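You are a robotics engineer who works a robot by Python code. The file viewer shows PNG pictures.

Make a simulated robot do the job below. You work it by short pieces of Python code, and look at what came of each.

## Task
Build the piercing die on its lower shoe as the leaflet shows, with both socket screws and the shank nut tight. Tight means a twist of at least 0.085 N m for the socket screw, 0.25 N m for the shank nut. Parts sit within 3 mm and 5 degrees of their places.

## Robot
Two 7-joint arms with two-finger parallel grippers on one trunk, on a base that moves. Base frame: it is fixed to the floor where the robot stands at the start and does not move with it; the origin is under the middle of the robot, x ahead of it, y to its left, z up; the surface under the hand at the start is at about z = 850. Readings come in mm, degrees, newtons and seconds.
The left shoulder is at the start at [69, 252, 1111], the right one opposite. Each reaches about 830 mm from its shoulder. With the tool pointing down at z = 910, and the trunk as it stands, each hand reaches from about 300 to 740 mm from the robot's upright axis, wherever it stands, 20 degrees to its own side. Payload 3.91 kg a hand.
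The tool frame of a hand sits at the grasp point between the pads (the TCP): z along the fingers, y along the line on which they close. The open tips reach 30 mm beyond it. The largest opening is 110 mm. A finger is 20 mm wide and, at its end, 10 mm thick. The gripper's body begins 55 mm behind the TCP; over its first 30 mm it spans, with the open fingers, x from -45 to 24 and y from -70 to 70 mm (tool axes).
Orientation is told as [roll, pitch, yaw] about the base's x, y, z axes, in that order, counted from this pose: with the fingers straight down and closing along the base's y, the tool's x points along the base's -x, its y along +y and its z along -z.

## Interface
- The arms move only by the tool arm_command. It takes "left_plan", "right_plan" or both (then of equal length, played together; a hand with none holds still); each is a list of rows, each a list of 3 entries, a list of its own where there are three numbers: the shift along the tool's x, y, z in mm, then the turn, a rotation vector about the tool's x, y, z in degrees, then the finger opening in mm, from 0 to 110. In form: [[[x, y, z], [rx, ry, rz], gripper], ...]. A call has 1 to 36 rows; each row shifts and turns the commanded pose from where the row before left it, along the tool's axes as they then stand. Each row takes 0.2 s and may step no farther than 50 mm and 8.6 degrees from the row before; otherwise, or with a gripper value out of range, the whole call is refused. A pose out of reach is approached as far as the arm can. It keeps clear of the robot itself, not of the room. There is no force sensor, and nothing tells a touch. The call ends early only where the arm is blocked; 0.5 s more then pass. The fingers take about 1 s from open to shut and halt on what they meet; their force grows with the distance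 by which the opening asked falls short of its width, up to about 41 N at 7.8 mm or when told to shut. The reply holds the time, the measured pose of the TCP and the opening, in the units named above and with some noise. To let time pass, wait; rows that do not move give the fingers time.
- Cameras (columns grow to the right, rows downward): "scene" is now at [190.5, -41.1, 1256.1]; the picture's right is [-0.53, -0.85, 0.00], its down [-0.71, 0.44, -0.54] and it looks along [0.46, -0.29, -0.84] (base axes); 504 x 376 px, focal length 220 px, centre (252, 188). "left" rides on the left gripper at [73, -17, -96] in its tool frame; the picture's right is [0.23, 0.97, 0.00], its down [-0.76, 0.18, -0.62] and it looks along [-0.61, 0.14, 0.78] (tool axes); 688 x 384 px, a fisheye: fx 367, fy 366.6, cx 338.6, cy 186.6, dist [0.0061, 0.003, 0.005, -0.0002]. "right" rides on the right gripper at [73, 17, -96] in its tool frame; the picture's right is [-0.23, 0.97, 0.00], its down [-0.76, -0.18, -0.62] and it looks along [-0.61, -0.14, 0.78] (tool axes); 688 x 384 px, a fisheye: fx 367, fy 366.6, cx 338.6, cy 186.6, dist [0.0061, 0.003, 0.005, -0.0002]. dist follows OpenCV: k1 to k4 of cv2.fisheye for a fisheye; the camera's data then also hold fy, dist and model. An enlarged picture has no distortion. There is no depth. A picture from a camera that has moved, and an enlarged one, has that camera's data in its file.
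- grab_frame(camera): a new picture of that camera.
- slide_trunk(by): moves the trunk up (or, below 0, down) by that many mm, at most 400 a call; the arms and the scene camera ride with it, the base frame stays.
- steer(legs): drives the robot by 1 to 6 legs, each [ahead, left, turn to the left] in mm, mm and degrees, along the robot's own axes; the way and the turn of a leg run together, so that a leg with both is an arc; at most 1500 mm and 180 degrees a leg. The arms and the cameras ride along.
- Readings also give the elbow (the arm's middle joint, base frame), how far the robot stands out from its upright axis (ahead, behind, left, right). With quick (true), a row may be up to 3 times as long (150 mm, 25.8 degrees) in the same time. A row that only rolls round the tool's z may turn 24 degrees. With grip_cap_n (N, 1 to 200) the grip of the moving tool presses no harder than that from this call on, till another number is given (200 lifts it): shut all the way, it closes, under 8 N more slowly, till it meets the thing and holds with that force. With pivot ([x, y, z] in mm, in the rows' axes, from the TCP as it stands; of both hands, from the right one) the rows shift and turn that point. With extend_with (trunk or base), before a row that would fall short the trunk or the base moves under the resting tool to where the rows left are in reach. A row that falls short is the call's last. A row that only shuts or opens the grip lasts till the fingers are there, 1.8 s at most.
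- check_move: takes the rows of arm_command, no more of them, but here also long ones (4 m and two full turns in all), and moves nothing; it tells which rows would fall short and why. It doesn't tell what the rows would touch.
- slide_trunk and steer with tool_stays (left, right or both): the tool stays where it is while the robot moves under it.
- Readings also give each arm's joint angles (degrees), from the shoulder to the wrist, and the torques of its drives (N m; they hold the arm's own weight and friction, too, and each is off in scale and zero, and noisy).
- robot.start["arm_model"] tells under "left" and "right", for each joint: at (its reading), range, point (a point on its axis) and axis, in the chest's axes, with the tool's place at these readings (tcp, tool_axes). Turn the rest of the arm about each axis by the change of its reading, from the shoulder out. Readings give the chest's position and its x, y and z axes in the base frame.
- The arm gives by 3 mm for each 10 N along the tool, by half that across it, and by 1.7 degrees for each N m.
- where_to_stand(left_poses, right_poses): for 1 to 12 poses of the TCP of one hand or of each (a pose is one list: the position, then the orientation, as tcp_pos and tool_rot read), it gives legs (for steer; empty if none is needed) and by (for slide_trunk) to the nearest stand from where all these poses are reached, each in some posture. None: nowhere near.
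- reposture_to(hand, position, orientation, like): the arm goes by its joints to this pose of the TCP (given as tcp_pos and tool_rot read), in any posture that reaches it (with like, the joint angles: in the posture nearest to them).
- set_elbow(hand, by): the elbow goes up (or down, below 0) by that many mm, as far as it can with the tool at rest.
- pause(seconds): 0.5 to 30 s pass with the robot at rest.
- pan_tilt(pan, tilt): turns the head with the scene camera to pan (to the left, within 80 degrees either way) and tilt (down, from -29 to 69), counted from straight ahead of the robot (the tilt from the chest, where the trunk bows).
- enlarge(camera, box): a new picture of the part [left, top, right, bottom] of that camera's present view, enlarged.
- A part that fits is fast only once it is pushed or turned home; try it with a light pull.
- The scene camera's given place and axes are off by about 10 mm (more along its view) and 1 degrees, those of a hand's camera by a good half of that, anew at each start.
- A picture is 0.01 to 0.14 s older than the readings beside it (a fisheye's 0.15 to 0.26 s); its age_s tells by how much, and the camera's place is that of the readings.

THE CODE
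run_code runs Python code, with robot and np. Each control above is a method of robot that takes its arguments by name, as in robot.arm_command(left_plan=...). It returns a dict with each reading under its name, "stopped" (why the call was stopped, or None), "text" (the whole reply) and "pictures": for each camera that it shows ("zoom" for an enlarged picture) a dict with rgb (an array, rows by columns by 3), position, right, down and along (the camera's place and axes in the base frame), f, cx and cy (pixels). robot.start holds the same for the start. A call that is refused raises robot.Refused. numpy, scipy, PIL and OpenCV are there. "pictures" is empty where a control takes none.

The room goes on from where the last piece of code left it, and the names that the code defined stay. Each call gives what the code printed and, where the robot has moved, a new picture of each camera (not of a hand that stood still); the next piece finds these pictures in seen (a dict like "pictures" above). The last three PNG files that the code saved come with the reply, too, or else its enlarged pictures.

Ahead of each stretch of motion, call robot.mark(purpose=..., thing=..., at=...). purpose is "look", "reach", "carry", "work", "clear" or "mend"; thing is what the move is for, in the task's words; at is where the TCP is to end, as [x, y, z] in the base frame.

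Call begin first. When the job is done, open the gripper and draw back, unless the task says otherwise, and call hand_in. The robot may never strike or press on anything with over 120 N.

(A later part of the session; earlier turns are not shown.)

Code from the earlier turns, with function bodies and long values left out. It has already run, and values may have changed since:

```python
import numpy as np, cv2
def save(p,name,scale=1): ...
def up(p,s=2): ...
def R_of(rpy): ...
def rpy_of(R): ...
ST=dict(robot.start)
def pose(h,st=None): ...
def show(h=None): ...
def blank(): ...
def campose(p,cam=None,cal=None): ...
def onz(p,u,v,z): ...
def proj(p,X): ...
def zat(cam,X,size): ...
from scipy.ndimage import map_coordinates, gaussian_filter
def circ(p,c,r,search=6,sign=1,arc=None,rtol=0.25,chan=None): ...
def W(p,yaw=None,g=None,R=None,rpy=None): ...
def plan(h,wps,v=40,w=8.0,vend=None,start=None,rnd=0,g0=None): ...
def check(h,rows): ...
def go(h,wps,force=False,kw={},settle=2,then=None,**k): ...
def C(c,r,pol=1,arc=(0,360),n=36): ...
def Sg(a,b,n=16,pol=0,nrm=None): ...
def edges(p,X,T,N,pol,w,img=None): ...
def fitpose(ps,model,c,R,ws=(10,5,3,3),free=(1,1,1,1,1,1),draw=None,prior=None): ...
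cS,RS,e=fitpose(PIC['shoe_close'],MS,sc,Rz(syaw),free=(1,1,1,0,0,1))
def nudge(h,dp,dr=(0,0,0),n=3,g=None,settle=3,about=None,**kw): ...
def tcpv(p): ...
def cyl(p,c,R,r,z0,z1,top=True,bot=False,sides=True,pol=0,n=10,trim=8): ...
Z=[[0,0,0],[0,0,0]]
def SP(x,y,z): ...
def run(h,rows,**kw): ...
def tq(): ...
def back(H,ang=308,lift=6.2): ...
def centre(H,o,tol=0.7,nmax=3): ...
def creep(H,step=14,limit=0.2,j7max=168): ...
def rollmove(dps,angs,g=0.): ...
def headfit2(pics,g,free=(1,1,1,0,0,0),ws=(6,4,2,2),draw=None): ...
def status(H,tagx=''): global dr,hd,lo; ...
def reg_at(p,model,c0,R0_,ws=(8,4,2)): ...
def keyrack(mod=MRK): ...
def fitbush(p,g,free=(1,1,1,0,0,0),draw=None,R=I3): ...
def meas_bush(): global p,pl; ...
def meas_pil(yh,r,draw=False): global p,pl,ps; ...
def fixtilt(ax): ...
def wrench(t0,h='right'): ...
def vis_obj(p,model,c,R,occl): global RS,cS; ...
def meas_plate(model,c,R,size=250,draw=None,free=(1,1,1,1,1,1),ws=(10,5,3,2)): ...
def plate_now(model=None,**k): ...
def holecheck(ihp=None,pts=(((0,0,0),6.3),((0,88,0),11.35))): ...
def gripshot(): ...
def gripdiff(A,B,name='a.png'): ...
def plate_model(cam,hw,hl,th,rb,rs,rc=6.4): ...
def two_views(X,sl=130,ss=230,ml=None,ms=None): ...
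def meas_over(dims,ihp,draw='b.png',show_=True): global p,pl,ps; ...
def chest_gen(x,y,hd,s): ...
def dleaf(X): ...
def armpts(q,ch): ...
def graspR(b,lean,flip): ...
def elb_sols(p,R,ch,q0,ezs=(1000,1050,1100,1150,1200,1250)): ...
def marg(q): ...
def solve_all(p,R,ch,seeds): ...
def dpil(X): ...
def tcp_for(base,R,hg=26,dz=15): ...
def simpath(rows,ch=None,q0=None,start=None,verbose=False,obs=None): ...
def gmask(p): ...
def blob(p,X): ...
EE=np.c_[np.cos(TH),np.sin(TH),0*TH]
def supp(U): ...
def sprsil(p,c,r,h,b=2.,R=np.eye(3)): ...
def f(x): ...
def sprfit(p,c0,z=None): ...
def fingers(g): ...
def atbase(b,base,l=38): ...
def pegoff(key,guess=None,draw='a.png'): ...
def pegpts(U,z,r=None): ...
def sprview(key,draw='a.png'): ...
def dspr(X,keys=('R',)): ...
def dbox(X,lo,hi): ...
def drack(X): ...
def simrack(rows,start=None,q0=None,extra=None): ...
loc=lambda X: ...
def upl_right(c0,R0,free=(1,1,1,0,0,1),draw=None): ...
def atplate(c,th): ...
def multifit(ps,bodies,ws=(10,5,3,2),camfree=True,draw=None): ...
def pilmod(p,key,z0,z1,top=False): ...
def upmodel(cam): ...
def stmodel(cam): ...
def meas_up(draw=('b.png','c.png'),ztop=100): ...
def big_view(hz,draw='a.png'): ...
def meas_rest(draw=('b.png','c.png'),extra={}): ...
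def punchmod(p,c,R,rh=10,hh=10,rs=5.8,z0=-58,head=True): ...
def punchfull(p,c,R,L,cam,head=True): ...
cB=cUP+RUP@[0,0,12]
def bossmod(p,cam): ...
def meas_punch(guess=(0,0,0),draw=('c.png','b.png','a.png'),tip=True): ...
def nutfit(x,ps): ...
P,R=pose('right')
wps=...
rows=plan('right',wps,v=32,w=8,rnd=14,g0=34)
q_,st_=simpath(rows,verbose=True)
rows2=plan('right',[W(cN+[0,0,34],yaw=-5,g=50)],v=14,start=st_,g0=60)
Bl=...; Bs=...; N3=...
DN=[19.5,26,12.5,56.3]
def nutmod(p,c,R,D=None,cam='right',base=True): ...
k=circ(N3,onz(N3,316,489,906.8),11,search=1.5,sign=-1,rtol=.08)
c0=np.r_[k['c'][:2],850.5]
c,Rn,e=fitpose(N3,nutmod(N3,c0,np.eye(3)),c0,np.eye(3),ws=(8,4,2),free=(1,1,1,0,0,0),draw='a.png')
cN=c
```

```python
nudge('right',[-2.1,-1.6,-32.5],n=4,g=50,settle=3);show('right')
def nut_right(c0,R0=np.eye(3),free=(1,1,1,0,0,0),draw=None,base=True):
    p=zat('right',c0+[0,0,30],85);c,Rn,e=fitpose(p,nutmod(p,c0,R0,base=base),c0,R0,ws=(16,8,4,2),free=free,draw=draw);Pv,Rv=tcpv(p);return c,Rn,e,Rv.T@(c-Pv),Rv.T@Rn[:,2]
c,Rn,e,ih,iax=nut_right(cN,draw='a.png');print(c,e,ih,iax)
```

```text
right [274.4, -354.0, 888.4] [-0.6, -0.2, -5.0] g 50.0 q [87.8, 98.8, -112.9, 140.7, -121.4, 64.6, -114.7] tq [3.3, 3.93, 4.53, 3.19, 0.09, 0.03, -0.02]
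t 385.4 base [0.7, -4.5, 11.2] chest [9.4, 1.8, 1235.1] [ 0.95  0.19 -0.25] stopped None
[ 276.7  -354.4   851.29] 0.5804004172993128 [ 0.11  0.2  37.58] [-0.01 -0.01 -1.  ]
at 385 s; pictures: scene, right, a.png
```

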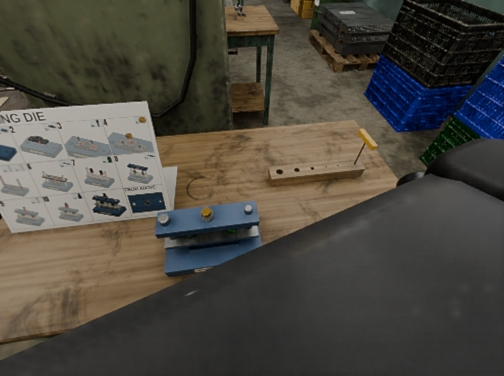

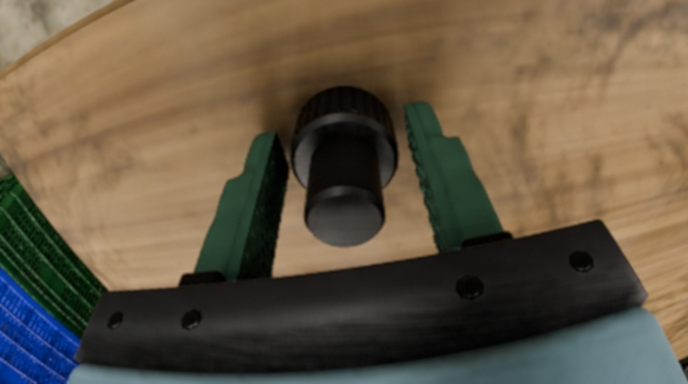

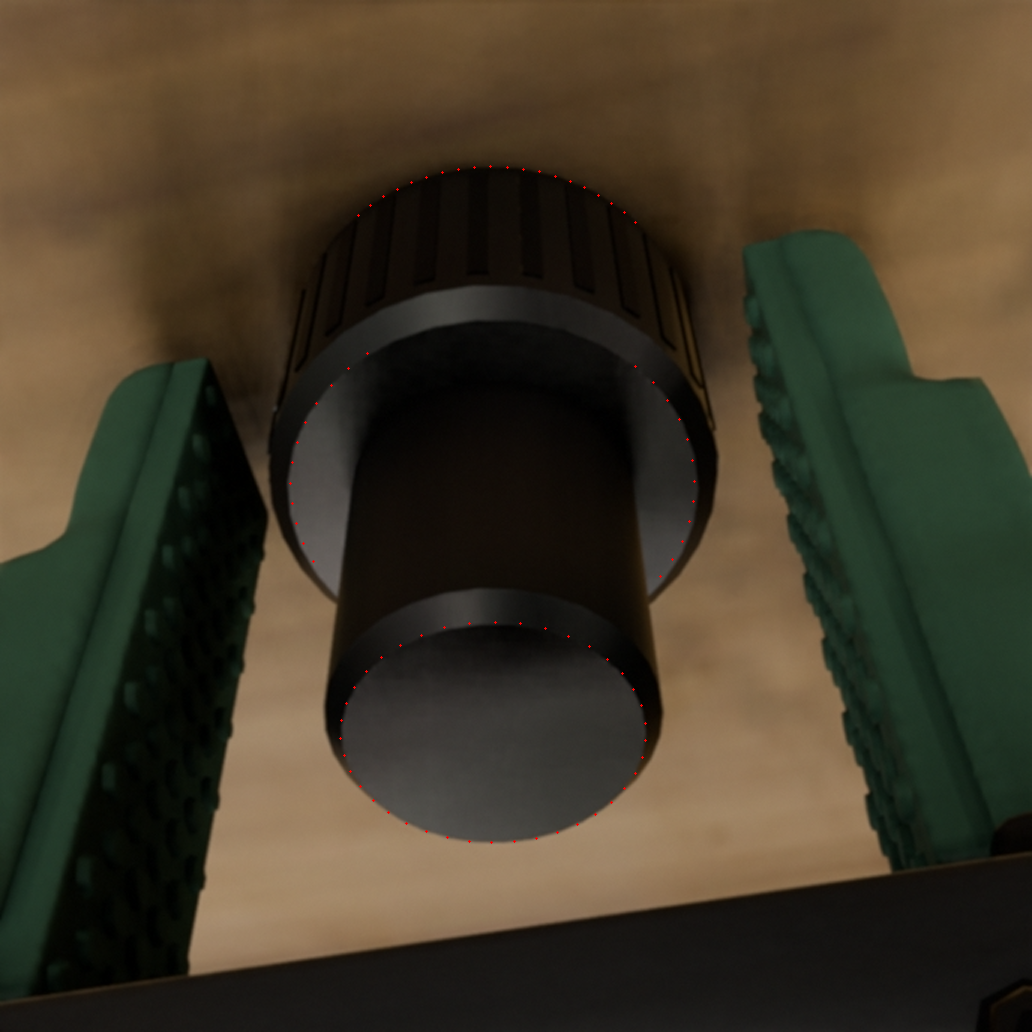

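```python
P,R=pose('right');rv=R.T@np.array([0.45,0.15,0])
run('right',[[list(R.T@[0,0.15,-2.0]),list(rv),44.],Z+[0.],Z+[0.],Z+[0.]]);show('right');t0=tq().copy()
c,Rn,e,IHN,IAXN=nut_right(c,draw='a.png');print(c,e,IHN,IAXN)
P,R=pose('right');R85=R_of([0,0,85]);endp=cB+[0,0,22]-R85@IHN
wps=[W(P+[8,0,30],R=R,g=0),W([345,-300,975],yaw=8,g=0),W([400,-170,1058],yaw=42,g=0),W([392,-40,1072],yaw=74,g=0),W(endp,R=R85,g=0)]
rows=plan('right',wps,v=24,w=6.5,rnd=14);simpath(rows,verbose=True);print(check('right',rows))
NX=np.r_[EE[::6]*19.5]+IHN;simrack(rows,extra=NX)
```

```text
right [275.4, -354.0, 886.4] [0.1, 0.2, -5.3] g 39.0 q [87.6, 98.7, -112.7, 140.3, -120.7, 64.0, -115.1] tq [2.59, 3.08, 3.96, 2.66, 0.29, -0.24, -0.07]
t 386.5 base [0.7, -4.5, 11.2] chest [9.3, 1.9, 1235.1] [ 0.95  0.19 -0.25] stopped None
[ 277.09 -353.23  851.85] 0.5767718397511936 [ 0.23  0.03 36.49] [ 0.  0. -1.]
[ 278. -354.  898.] [  89.  100. -111.  141. -118.   66. -116.] [ 113. -574. 1228.] [  1. 471. 223.  17.   3.]
[ 287. -351.  918.] [  91.  100. -108.  142. -114.   69. -118.] [ 111. -574. 1229.] [  1. 469. 219.  38.   2.]
[ 300. -339.  932.] [  93.   98. -105.  142. -111.   72. -120.] [ 126. -572. 1226.] [  1. 455. 204.  52.   2.]
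[ 314. -327.  946.] [  94.   95. -103.  141. -108.   75. -121.] [ 143. -569. 1223.] [  1. 440. 188.  65.   3.]
[ 328. -315.  959.] [  96.   92. -101.  141. -105.   78. -123.] [ 162. -565. 1222.] [  1. 425. 173.  79.   3.]
[ 342. -302.  972.] [  98.   88.  -99.  139. -102.   80. -124.] [ 181. -559. 1221.] [  1. 411. 160.  92.   5.]
[ 351. -285.  985.] [ 100.   84.  -97.  139. -100.   82. -126.] [ 203. -551. 1221.] [  1. 394. 143. 104.   5.]
[ 359. -267.  996.] [ 101.   80.  -96.  138.  -97.   84. -127.] [ 224. -542. 1222.] [  1. 379. 128. 116.   6.]
[ 367. -248. 1008.] [ 103.   76.  -95.  137.  -95.   86. -129.] [ 245. -530. 1224.] [  1. 364. 115. 128.   7.]
[ 375. -230. 1020.] [ 104.   72.  -94.  136.  -93.   87. -132.] [ 265. -518. 1227.] [  1. 351. 107. 139.   8.]
[ 382. -212. 1031.] [ 105.   68.  -93.  134.  -91.   88. -134.] [ 284. -504. 1231.] [  1. 339. 103. 151.  10.]
[ 390. -193. 1043.] [ 107.   64.  -92.  132.  -89.   90. -137.] [ 302. -489. 1235.] [  1. 329. 105. 163.  12.]
[ 398. -175. 1054.] [ 108.   60.  -91.  130.  -87.   91. -140.] [ 319. -473. 1240.] [  1. 319.  98. 174.  14.]
[ 399. -153. 1060.] [ 108.   56.  -90.  128.  -87.   91. -143.] [ 335. -455. 1243.] [  1. 311.  80. 179.  16.]
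[ 398. -130. 1062.] [ 108.   52.  -90.  127.  -86.   91. -145.] [ 350. -435. 1245.] [  1. 300.  60. 182.  17.]
[ 396. -107. 1065.] [ 108.   48.  -90.  126.  -86.   91. -148.] [ 363. -414. 1247.] [  1. 281.  45. 184.  18.]
[ 395.  -84. 1067.] [ 109.   43.  -89.  124.  -86.   91. -151.] [ 375. -392. 1249.] [  1. 257.  37. 187.  20.]
[ 393.  -61. 1070.] [ 109.   39.  -89.  122.  -85.   91. -155.] [ 386. -370. 1251.] [  1. 235.  37. 189.  17.]
[ 391.  -38. 1071.] [ 109.   35.  -89.  120.  -85.   91. -158.] [ 394. -347. 1252.] [  1. 216.  39. 190.  14.]
[ 387.  -16. 1067.] [ 108.   31.  -89.  118.  -86.   91. -160.] [ 401. -325. 1250.] [  1. 202.  44. 186.  12.]
[ 383.    6. 1061.] [ 108.   27.  -90.  115.  -87.   90. -162.] [ 406. -302. 1248.] [  1. 190.  57. 181.  10.]
[ 380.   20. 1058.] [ 107.   24.  -90.  114.  -87.   90. -163.] [ 408. -288. 1246.] [  1. 185.  67. 178.   9.]
[ 378.   27. 1057.] [ 107.   23.  -90.  113.  -87.   90. -164.] [ 409. -280. 1245.] [  1. 183.  71. 176.   8.]
rows 23 ok True leaf 183 pil 37 table 17 margin 2 q [ 107.   23.  -90.  113.  -87.   90. -164.]
every row is in reach
arm/body/fingers/(load rack, load pillars) [173. 133. 148. 140.  28.] [ 3  5  8  8 16]
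at 387 s; pictures: scene, right, a.png
```

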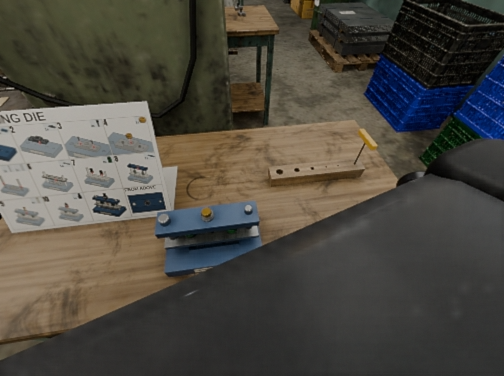

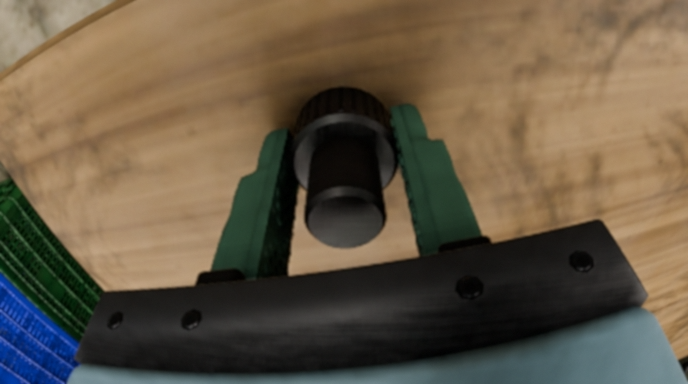

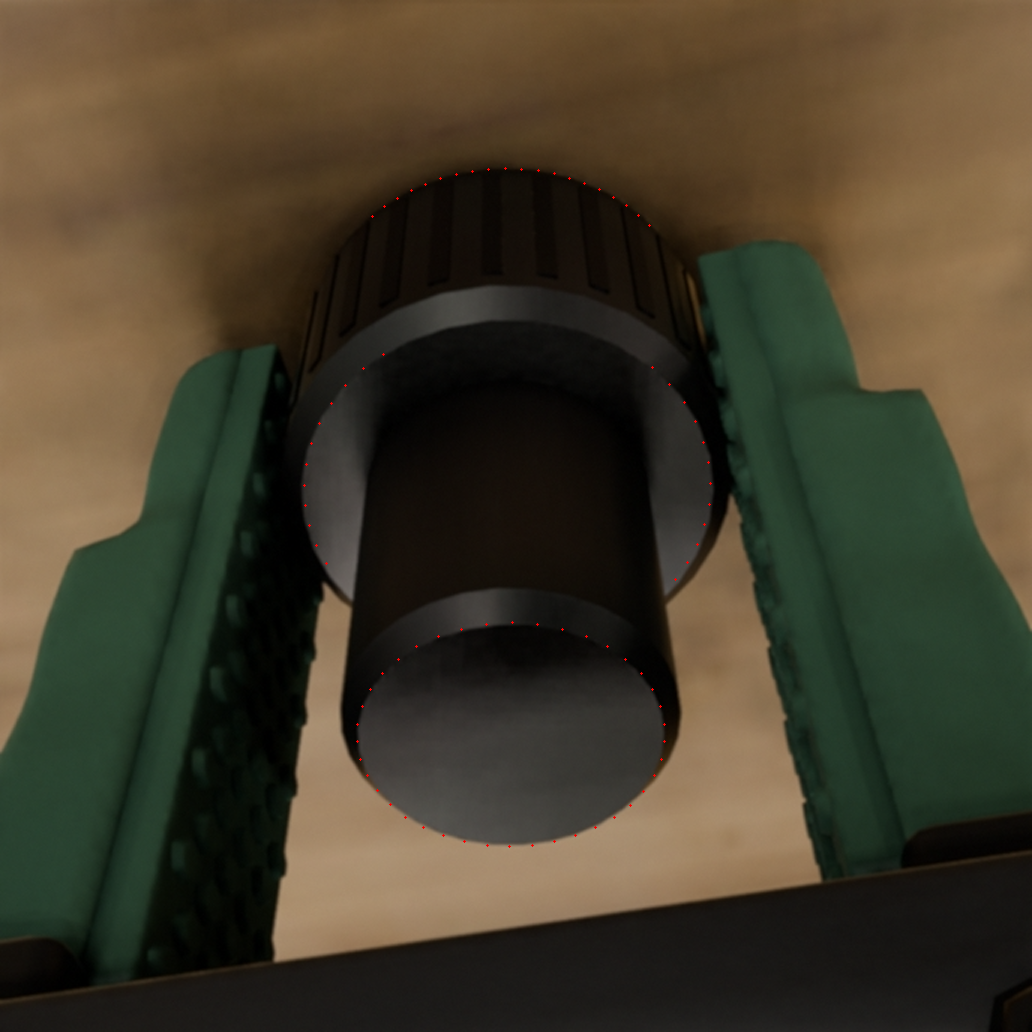

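```python
robot.mark(purpose="carry",thing="shank nut",at=[378,27,1035])
GN0=gripshot()
go('right',wps,v=24,w=6.5,rnd=14,settle=3);show('right');print(ST['right_elbow']);t1=tq().copy()
a=zat('scene',cB+[0,0,25],130);b=zat('left',cB+[0,0,30],110);r_=zat('right',cB+[0,0,25],80)
save(r_['rgb'],'a.png');save(b['rgb'],'b.png');save(up(a,2),'c.png')
```

```text
right [377.1, 27.4, 1055.8] [-0.3, -0.1, 85.0] g 39.0 q [110.2, 22.9, -93.8, 113.3, -85.8, 86.5, -163.6] tq [18.19, -0.26, 8.19, -0.29, 0.09, -0.01, 0.03]
t 391.8 base [0.7, -4.5, 11.2] chest [9.5, 1.1, 1236.6] [ 0.95  0.19 -0.25] stopped None
[407.3, -279.2, 1265.5]
at 392 s; pictures: scene, right, a.png, b.png, c.png
```

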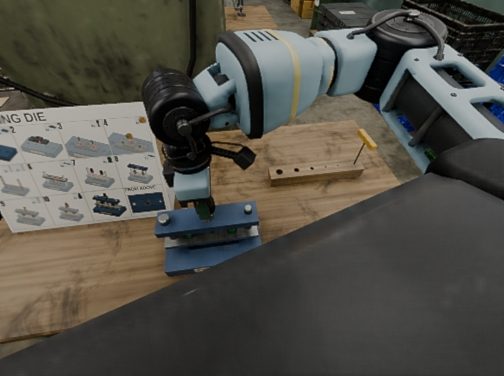

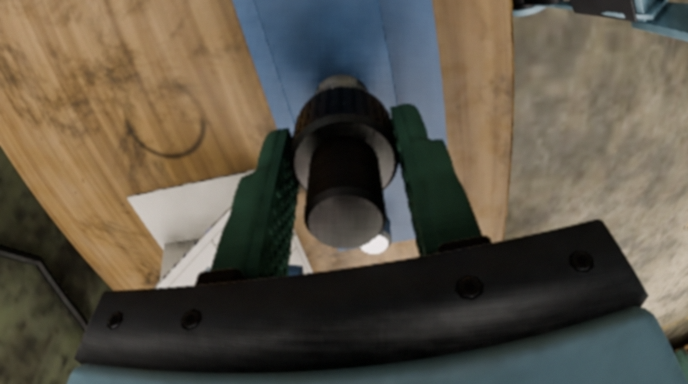

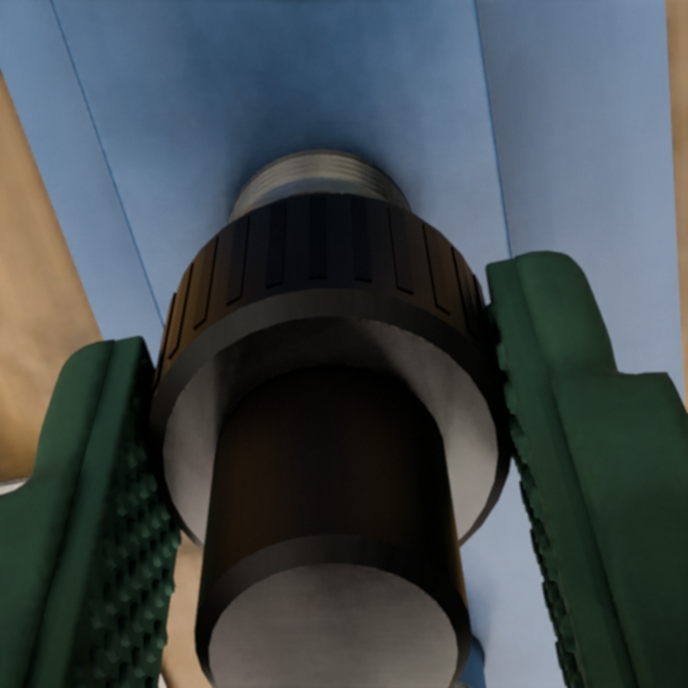

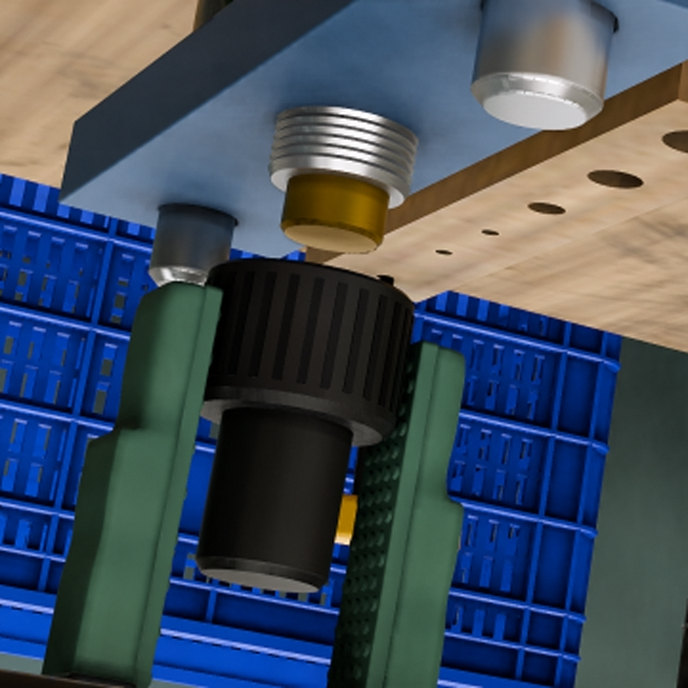

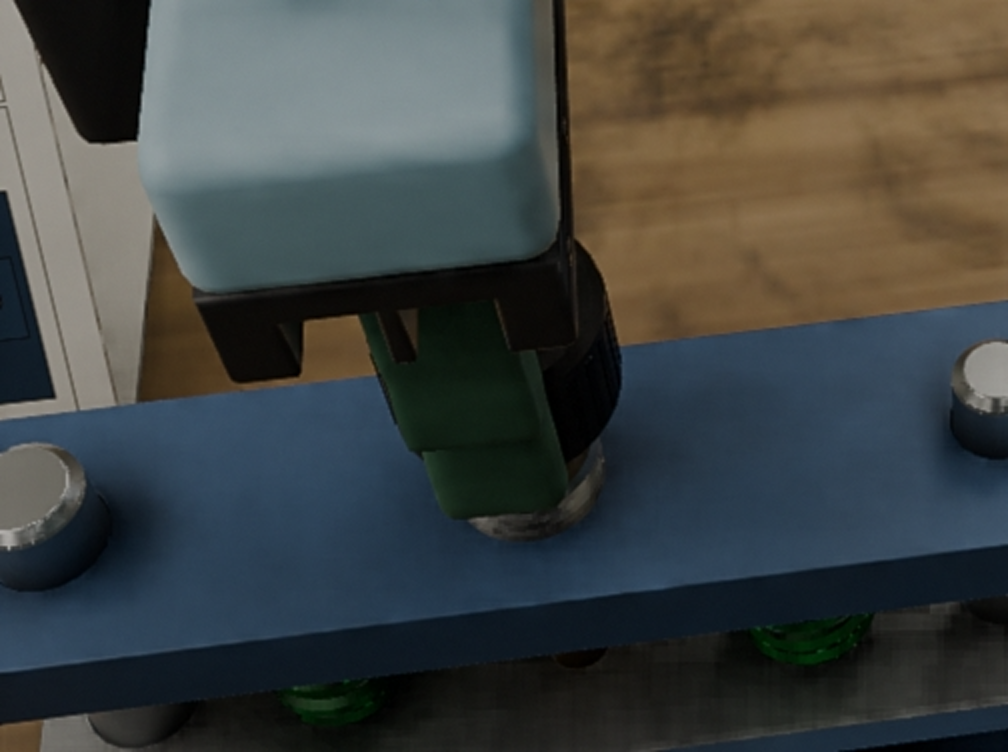

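```python
azof=lambda p,c:np.degrees(np.arctan2(*(RS.T@(np.array(p['position'])-c))[1::-1]))
# boss radius at its foot, from the free views
for p_,cam in((Bl,'left'),(Bs,'scene')):
    az=azof(p_,cB);c,_,e=fitpose(p_,[C([0,0,0],13,0,arc=(az-100,az+100),n=40),C([0,0,10],9,0,n=30)],cB,RS,ws=(10,5,3,2),free=(1,1,1,0,0,0))
    for r in(13.5,14,14.5):
        m=C([0,0,-12],r,0,arc=(az-60,az+60),n=12);U,n,ok=edges(p_,c+m['X']@RS.T,m['T']@RS.T,m['N']@RS.T,0,5);print(cam,r,np.round(((U-proj(p_,c+m['X']@RS.T))*n).sum(1),1))
def meas_nut(guess=(0,0,0),draw=('c.png','b.png','a.png'),rb=14.0):
    P,R=pose('right');cn=P+R@IHN+guess;h=cn[2]-cB[2]
    a=zat('scene',cB+[0,0,15],150);b=zat('left',cB+[0,0,30],110);r_=zat('right',cB+[0,0,20],80);A,B_,C_=[azof(p_,cB) for p_ in(a,b,r_)]
    bs=[Sg([-26.9,70,-12],[-26.9,-70,-12],24),Sg([26.9,70,-12],[26.9,40,-12],8),Sg([26.9,-70,-12],[26.9,-30,-12],10),C([0,0,-12],rb,0,arc=(A-30,A+75),n=24),Sg([-26.9,107.7,-12],[26.9,107.7,-12],12)]
    bl=[C([0,0,-12],rb,0,arc=(B_-65,B_+65),n=30),Sg([-26.9,30,-12],[-26.9,-107,-12],16),Sg([26.9,60,-12],[26.9,10,-12],10)]+([C([0,0,0],13,0,arc=(B_-80,B_+80),n=30)] if h>8 else [])
    br=[C([0,0,-12],rb,0,arc=(C_-45,C_+45),n=30),Sg([-26.9,-15,-12],[-26.9,-45,-12],12),Sg([26.9,-15,-12],[26.9,-45,-12],12)]
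    ns=cyl(a,cn,RS,19.6,1,23,top=False,n=12)[:1]+[C([0,0,0],19.5,0,arc=(A+42,A+85),n=12)]
    nl=[C([0,0,0],19.5,0,arc=(B_-75,B_+75),n=30),C([0,0,56.3],11,0,n=30)]+cyl(b,cn,RS,12.5,33,54,top=False,n=12)
    nr=nutmod(r_,cn,RS)
    o,pp,e=multifit([a,b,r_],{'boss':[cB,RS,[0]*6,[bs,bl,br]],'n':[cn,RS,[1,1,1,1,1,0],[ns,nl,nr]]},ws=(16,9,5,3,2),draw=draw)
    c,Rq=o['n'];print('nut - boss',np.round(c-cB,2),'axis',np.round(np.degrees(Rq[:2,2]),2),'e %.2f'%e,[np.round(p['position']-np.array(q['position']),1) for p,q in zip(pp,(a,b,r_))]);return c-cB,Rq[:,2]
d,ax=meas_nut()
```

```text
left 13.5 [ 1.5  1.9  1.9  1.2  1.5  1.8  1.6  1.6  1.6 -4.3  1.7  1.3]
left 14 [0.1 0.5 1.1 0.3 0.7 1.  0.8 0.8 0.7 1.1 0.4 0.2]
left 14.5 [-0.9 -0.7 -0.1 -0.5 -0.1  0.1 -0.  -0.1 -0.1  2.9 -0.2 -0.8]
scene 13.5 [-4.5 -4.4 -4.6 -4.7 -4.8  1.  -0.4 -4.8 -4.8 -4.8 -4.8 -4.8]
scene 14 [ 0.4 -0.3 -0.9  0.3 -0.7 -0.4 -1.8 -1.5 -0.6 -1.6 -1.6  0.9]
scene 14.5 [-0.6 -1.3 -1.9 -0.7 -2.  -1.7 -1.4 -2.8 -1.6 -2.4 -2.8 -0.3]
nut - boss [-0.05 -1.34 18.29] axis [-0.32 -0.62] e 0.50 [array([-1.2, -1. , -1. ]), array([ 1.7, -4.6, -1.9]), array([ 0.2, -1.8, -3.1])]
at 392 s; pictures: c.png, b.png, a.png
```

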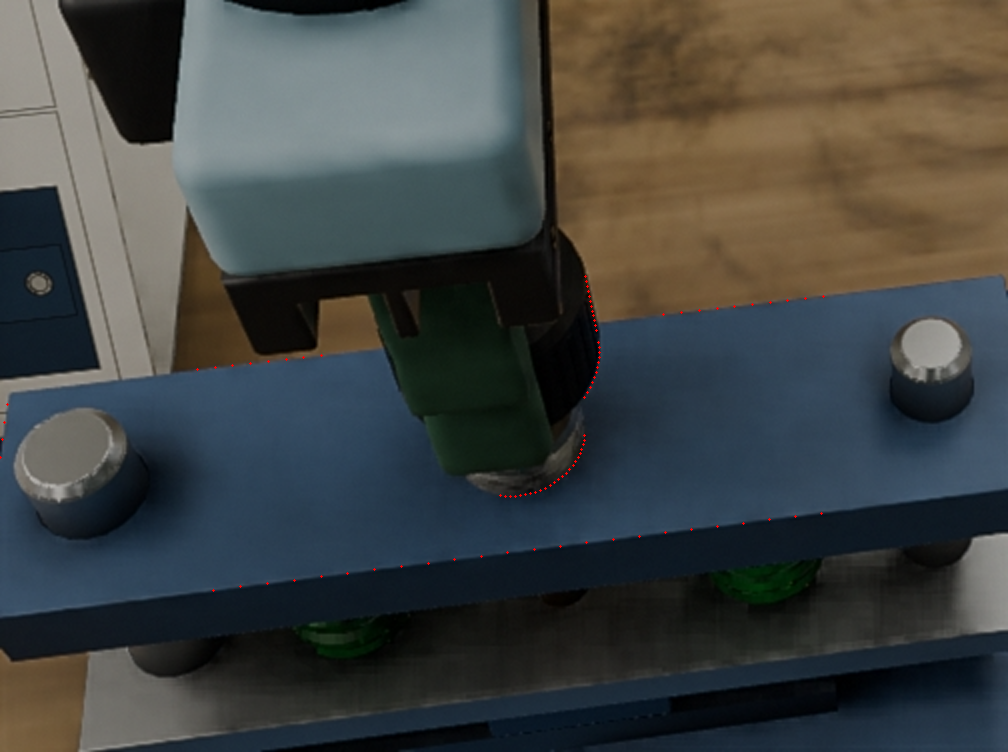

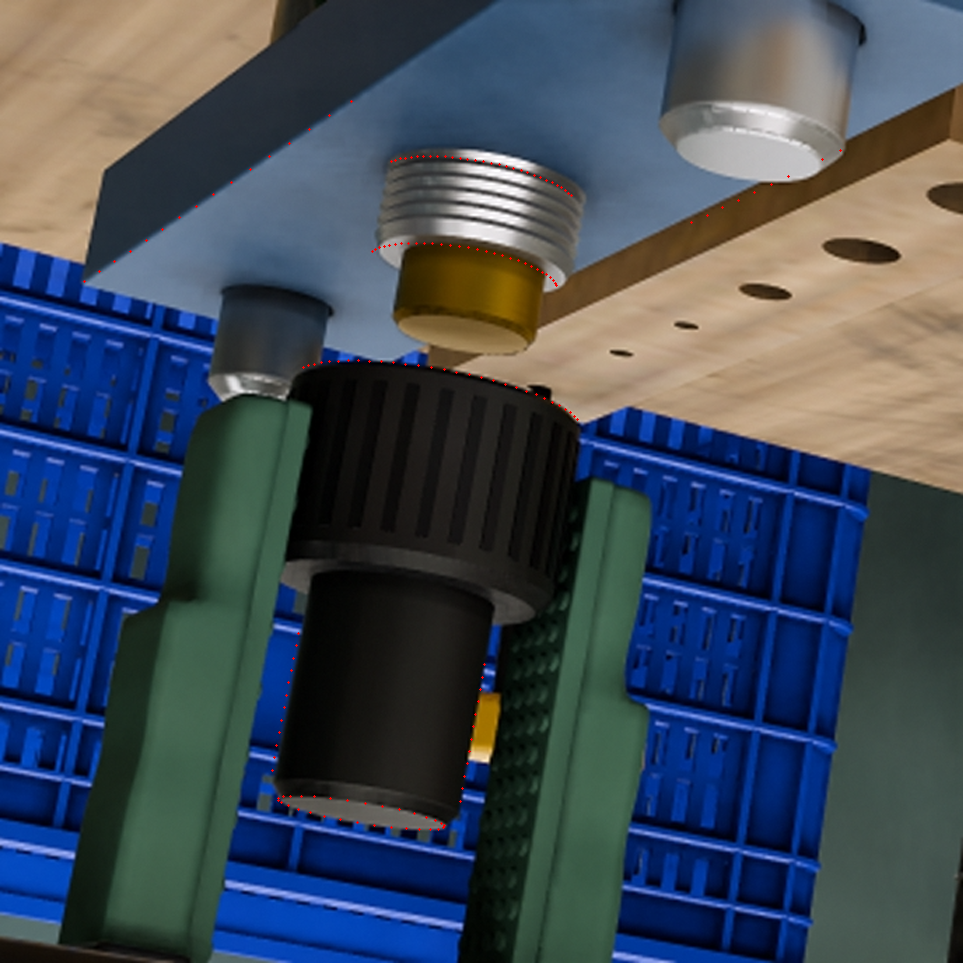

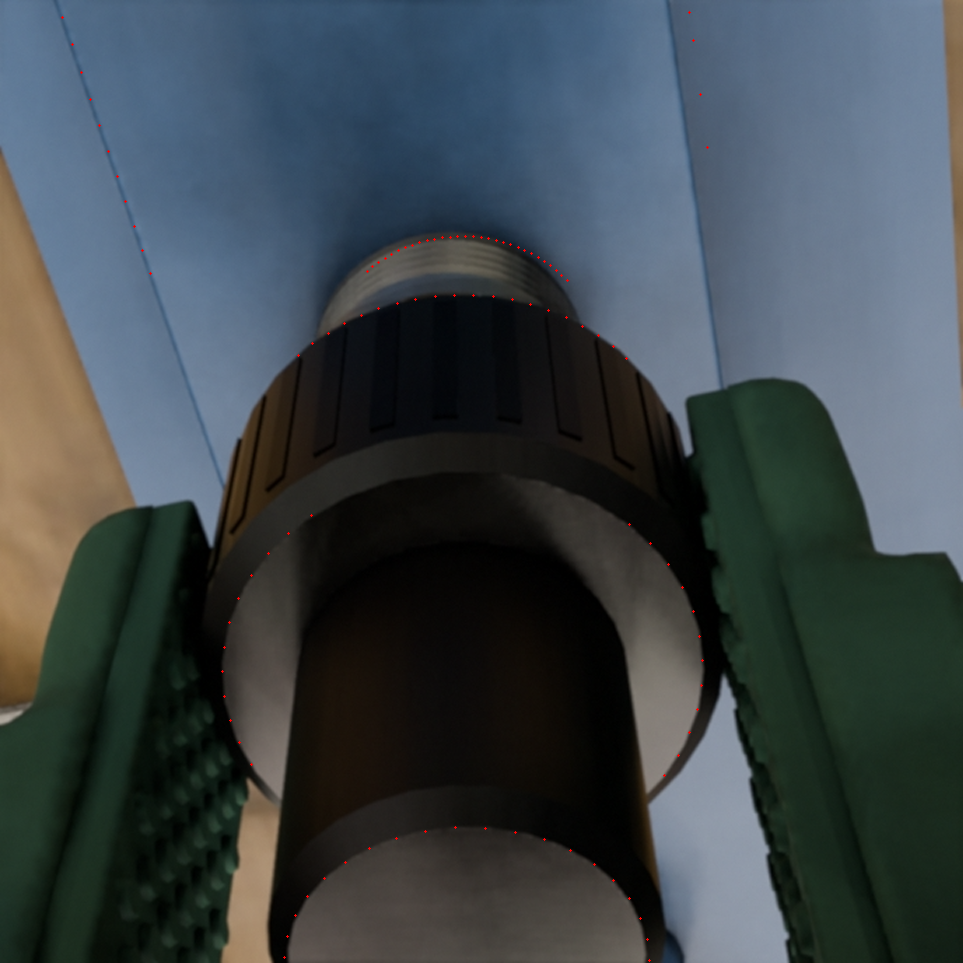

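```python
def chroma(p):
    a=gaussian_filter(p['rgb'].astype(float),(0.6,0.6,0));c=(a[...,2]-a[...,0])/(a.sum(2)+25);q=dict(p);q['rgb']=np.repeat(np.clip(100+c*400,0,255)[...,None],3,2);return q
def reg2(p,model,c,R,ws=(14,7,3,2),useC=True,g=(0,0,0)):
    """shift of the camera (across its view, weak along it) that lays the model on the picture"""
    q=chroma(p) if useC else p
    c2,_,e=fitpose(q,model,c+g,R,ws=ws,free=(1,1,1,0,0,0),prior=(3,3,3,1,1,1));o=dict(p);o['position']=np.array(p['position'])-(c2-c);return o,c2-c,e
def drawm(p,items,name,sc=None):
    sc=sc or (2 if p['rgb'].shape[0]<400 else 1.4);im=up(p,sc).copy()
    for c,R,mod,col in items:
        for m in mod:
            for u in proj(p,c+m['X']@R.T): cv2.circle(im,(int(u[0]*sc),int(u[1]*sc)),1,col,-1)
    save(im,name)
def meas_nut(guess=(0,0,0),draw=('c.png','b.png','a.png'),rb=14.2,ih=None):
    P,R=pose('right');cn=P+R@(IHN if ih is None else ih)+guess;h=cn[2]-cB[2]
    a=zat('scene',cB+[0,0,15],150);b=zat('left',cB+[0,0,30],110);r_=zat('right',cB+[0,0,20],80);A,B_,C_=[azof(p_,cB) for p_ in(a,b,r_)]
    T=RS.T@(SP(0,88,117.6)-cB);S=RS.T@(SP(0,-88,117.6)-cB)
    bs=[Sg([-26.9,70,-12],[-26.9,-70,-12],12),Sg([26.9,90,-12],[26.9,40,-12],10),Sg([26.9,-90,-12],[26.9,-30,-12],12),C([0,0,-12],rb,0,arc=(A-30,A+70),n=24),Sg([-26.9,107.7,-12],[26.9,107.7,-12],12),C(S-[0,0,2],8.25,0,arc=(-90,90),n=16),C(T-[0,0,2],10.75,0,arc=(-70,110),n=16)]
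    bl=[C([0,0,-12],rb,0,arc=(B_-75,B_+75),n=30)]+cyl(b,cB,RS,rb-.2,-11,-3,top=False,n=8)+[Sg([26.9,50,-12],[26.9,0,-12],10)]
    br=[C([0,0,-12],rb,0,arc=(C_-50,C_+50),n=30)]
    a,da,ea=reg2(a,bs,cB,RS);b,db,eb=reg2(b,bl,cB,RS);r_,dr_,er=reg2(r_,br,cB,RS)
    ns=cyl(a,cn,RS,19.6,1,23,top=False,n=12)[:1]+[C([0,0,0],19.5,0,arc=(A+42,A+85),n=12)]
    nl=[C([0,0,0],19.5,0,arc=(B_-75,B_+75),n=30),C([0,0,56.3],11,0,n=30)]+cyl(b,cn,RS,12.5,33,54,top=False,n=12)
    nr=nutmod(r_,cn,RS)[1:]
    c,Rq,e=fitpose([a,b,r_],[ns,nl,nr],cn,RS,ws=(16,9,5,3,2),free=(1,1,1,1,1,0),prior=(9,9,9,.3,.3,.3))
    if draw:
        for p_,m1,m2,nm in zip((a,b,r_),(bs,bl,br),(ns,nl,nr),draw): drawm(p_,[(cB,RS,m1,(255,255,0)),(c,Rq,m2,(255,0,0))],nm)
    print('nut - boss',np.round(c-cB,2),'axis',np.round(np.degrees(Rq[:2,2]),2),'e %.2f'%e,np.round(da,1),np.round(db,1),np.round(dr_,1));return c-cB,Rq[:,2]
d,ax=meas_nut()
```

```text
nut - boss [-1.4  -1.78 21.5 ] axis [-0.8   4.33] e 0.76 [1.7 0.7 0.8] [ 1.9 -4.6 -2.5] [  24.1   82.2 -234.1]
at 392 s; pictures: c.png, b.png, a.png
```

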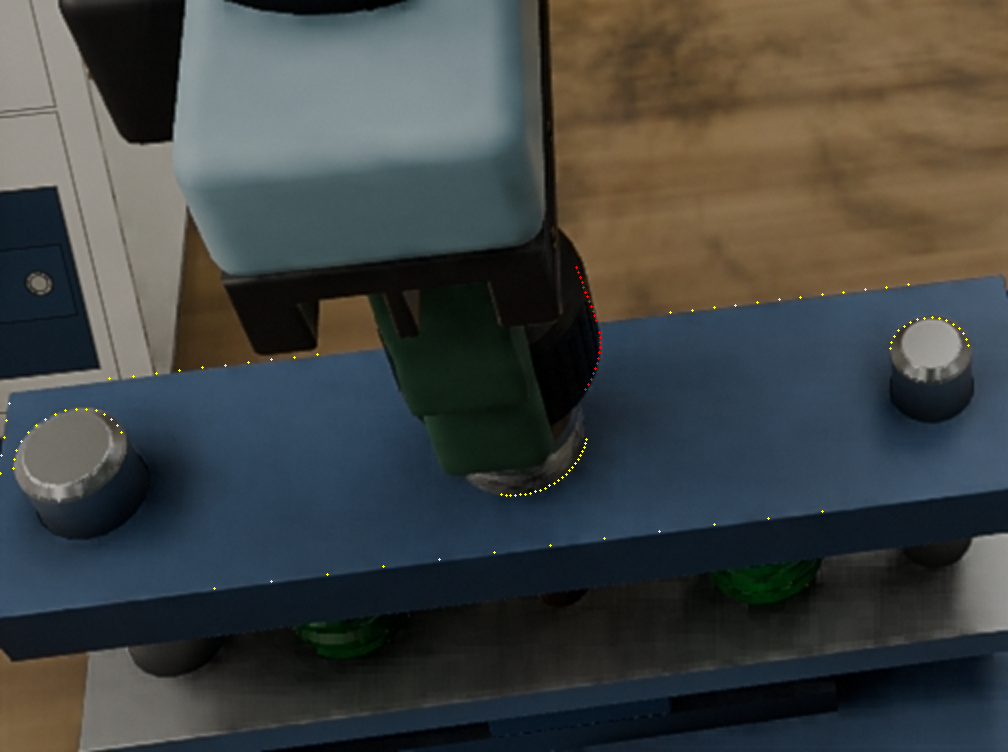

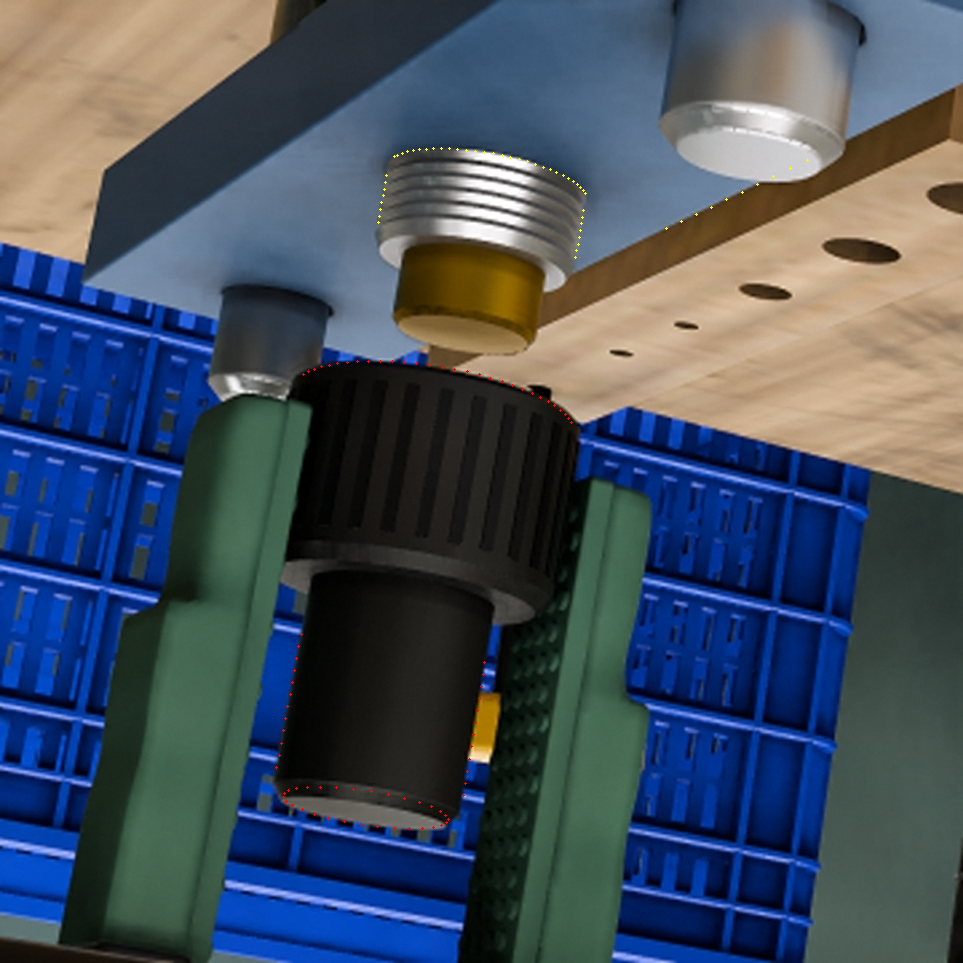

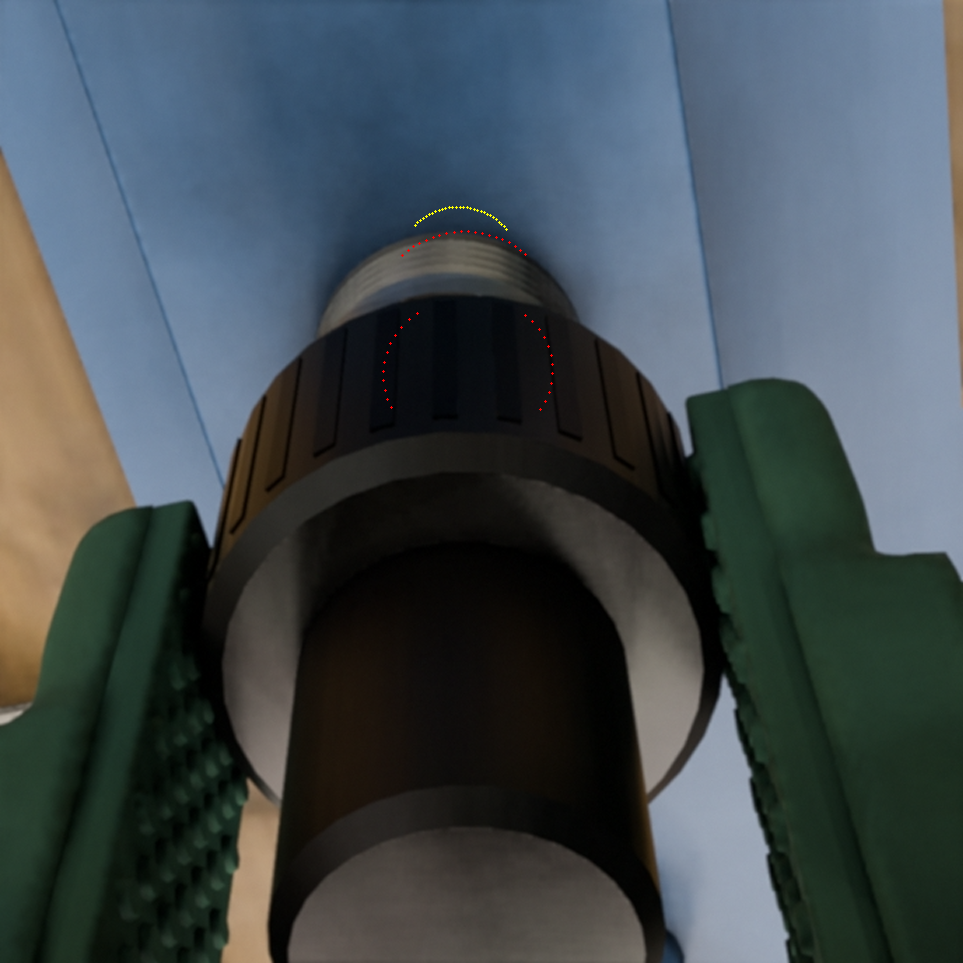

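```python
def reg2(p,model,c,R,rng_=4.0,useC=True):
    q=chroma(p) if useC else p;im=gaussian_filter(np.sqrt(q['rgb'].astype(float)+4),(1.0,1.0,0));o,Rc=campose(p)
    X=c+np.concatenate([m['X'] for m in model])@R.T;T=np.concatenate([m['T'] for m in model])@R.T
    v=(c-o)/np.linalg.norm(c-o);e1=np.cross(v,[0,0,1.]);e1/=np.linalg.norm(e1);e2=np.cross(v,e1)
    gy,gx=np.gradient(im,axis=(0,1));u0=proj(p,X);t=proj(p,X+T*.05)-u0;t/=np.linalg.norm(t,axis=1)[:,None];n=np.c_[t[:,1],-t[:,0]]
    J1=proj(p,X+e1)-u0;J2=proj(p,X+e2)-u0
    def sc(g1,g2):
        U=u0[None]+g1[:,None,None]*J1+g2[:,None,None]*J2-.5
        G=[map_coordinates(gx[...,k],[U[...,1],U[...,0]],order=1)*n[:,0]+map_coordinates(gy[...,k],[U[...,1],U[...,0]],order=1)*n[:,1] for k in range(1 if useC else 3)]
        return np.sqrt(np.linalg.norm(G,axis=0)).mean(1)
    b=np.zeros(2)
    for r_,st in((rng_,.15),(.25,.03)):
        g=np.arange(-r_,r_+1e-6,st);A,B=[x.ravel() for x in np.meshgrid(g+b[0],g+b[1])];s=sc(A,B);k=s.argmax();b=np.array([A[k],B[k]])
    d=e1*b[0]+e2*b[1];o=dict(p);o['position']=np.array(p['position'])-d;return o,d,s.max()
def meas_nut(guess=(0,0,0),draw=('c.png','b.png','a.png'),rb=14.2,ih=None):
    P,R=pose('right');cn=P+R@(IHN if ih is None else ih)+guess;h=cn[2]-cB[2]
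    a=zat('scene',cB+[0,0,15],150);b=zat('left',cB+[0,0,30],110);r_=zat('right',cB+[0,0,20],80);A,B_,C_=[azof(p_,cB) for p_ in(a,b,r_)]
    T=RS.T@(SP(0,88,117.6)-cB);S=RS.T@(SP(0,-88,117.6)-cB)
    bs=[Sg([26.9,90,-12],[26.9,40,-12],10),Sg([26.9,-90,-12],[26.9,-30,-12],12),C([0,0,-12],rb,0,arc=(A-30,A+70),n=24),Sg([-26.9,107.7,-12],[26.9,107.7,-12],12),C(S-[0,0,2],8.25,0,arc=(-90,90),n=16),C(T-[0,0,2],10.75,0,arc=(-70,110),n=16)]
    bl=[C([0,0,-12],rb,0,arc=(B_-75,B_+75),n=30)]+cyl(b,cB,RS,rb-.2,-11,-3,top=False,n=8)+[Sg([26.9,40,-12],[26.9,0,-12],10)]
    br=[C([0,0,-12],rb,0,arc=(C_-58,C_+58),n=40)]
    a,da,ea=reg2(a,bs,cB,RS);b,db,eb=reg2(b,bl,cB,RS);r_,dr_,er=reg2(r_,br,cB,RS)
    ns=cyl(a,cn,RS,19.6,1,23,top=False,n=12)[:1]+[C([0,0,0],19.5,0,arc=(A+42,A+85),n=12)]
    nl=[C([0,0,0],19.5,0,arc=(B_-75,B_+75),n=30),C([0,0,56.3],11,0,n=30)]+cyl(b,cn,RS,12.5,33,54,top=False,n=12)
    nr=nutmod(r_,cn,RS)[1:]
    # each camera alone gives a sight line to the nut; their nearest point is its place
    Ls=[]
    for p_,m_,uc in((a,ns,False),(b,nl,False),(r_,nr,False)):
        _,dd,_=reg2(p_,m_,cn,RS,5.0,uc);v=cn+dd-np.array(p_['position']);Ls.append((cn+dd,v/np.linalg.norm(v)))
    M=[np.eye(3)-np.outer(v,v) for _,v in Ls];sv=np.cross(Ls[0][1],[0,0,1.]);sv/=np.linalg.norm(sv);M[0]=np.outer(sv,sv)*.5
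    c=np.linalg.solve(sum(M),sum(m@x for m,(x,_) in zip(M,Ls)));print('misses',[np.round(np.linalg.norm(m@(c-x)),2) for m,(x,_) in zip(M,Ls)],'lines',np.round(c-cB,2))
    c,Rq,e=fitpose([a,b,r_],[ns,nl,nr],c,RS,ws=(4,3,2),free=(1,1,1,0,1,0))
    if draw:
        for p_,m1,m2,nm in zip((a,b,r_),(bs,bl,br),(ns,nl,nr),draw): drawm(p_,[(cB,RS,m1,(255,255,0)),(c,Rq,m2,(255,0,0))],nm)
    print('nut - boss',np.round(c-cB,2),'axis',np.round(np.degrees(Rq[:2,2]),2),'e %.2f'%e,np.round(da,1),np.round(db,1),np.round(dr_,1));return c-cB,Rq[:,2]
d,ax=meas_nut()
```

```text
misses [np.float64(0.06), np.float64(0.21), np.float64(0.22)] lines [-1.45 -1.5  20.21]
nut - boss [-1.71 -1.51 20.2 ] axis [0.55 0.  ] e 0.81 [1.6 0.6 1.1] [ 0.5  0.4 -0.9] [1.3 2.  1.1]
at 392 s; pictures: c.png, b.png, a.png
```

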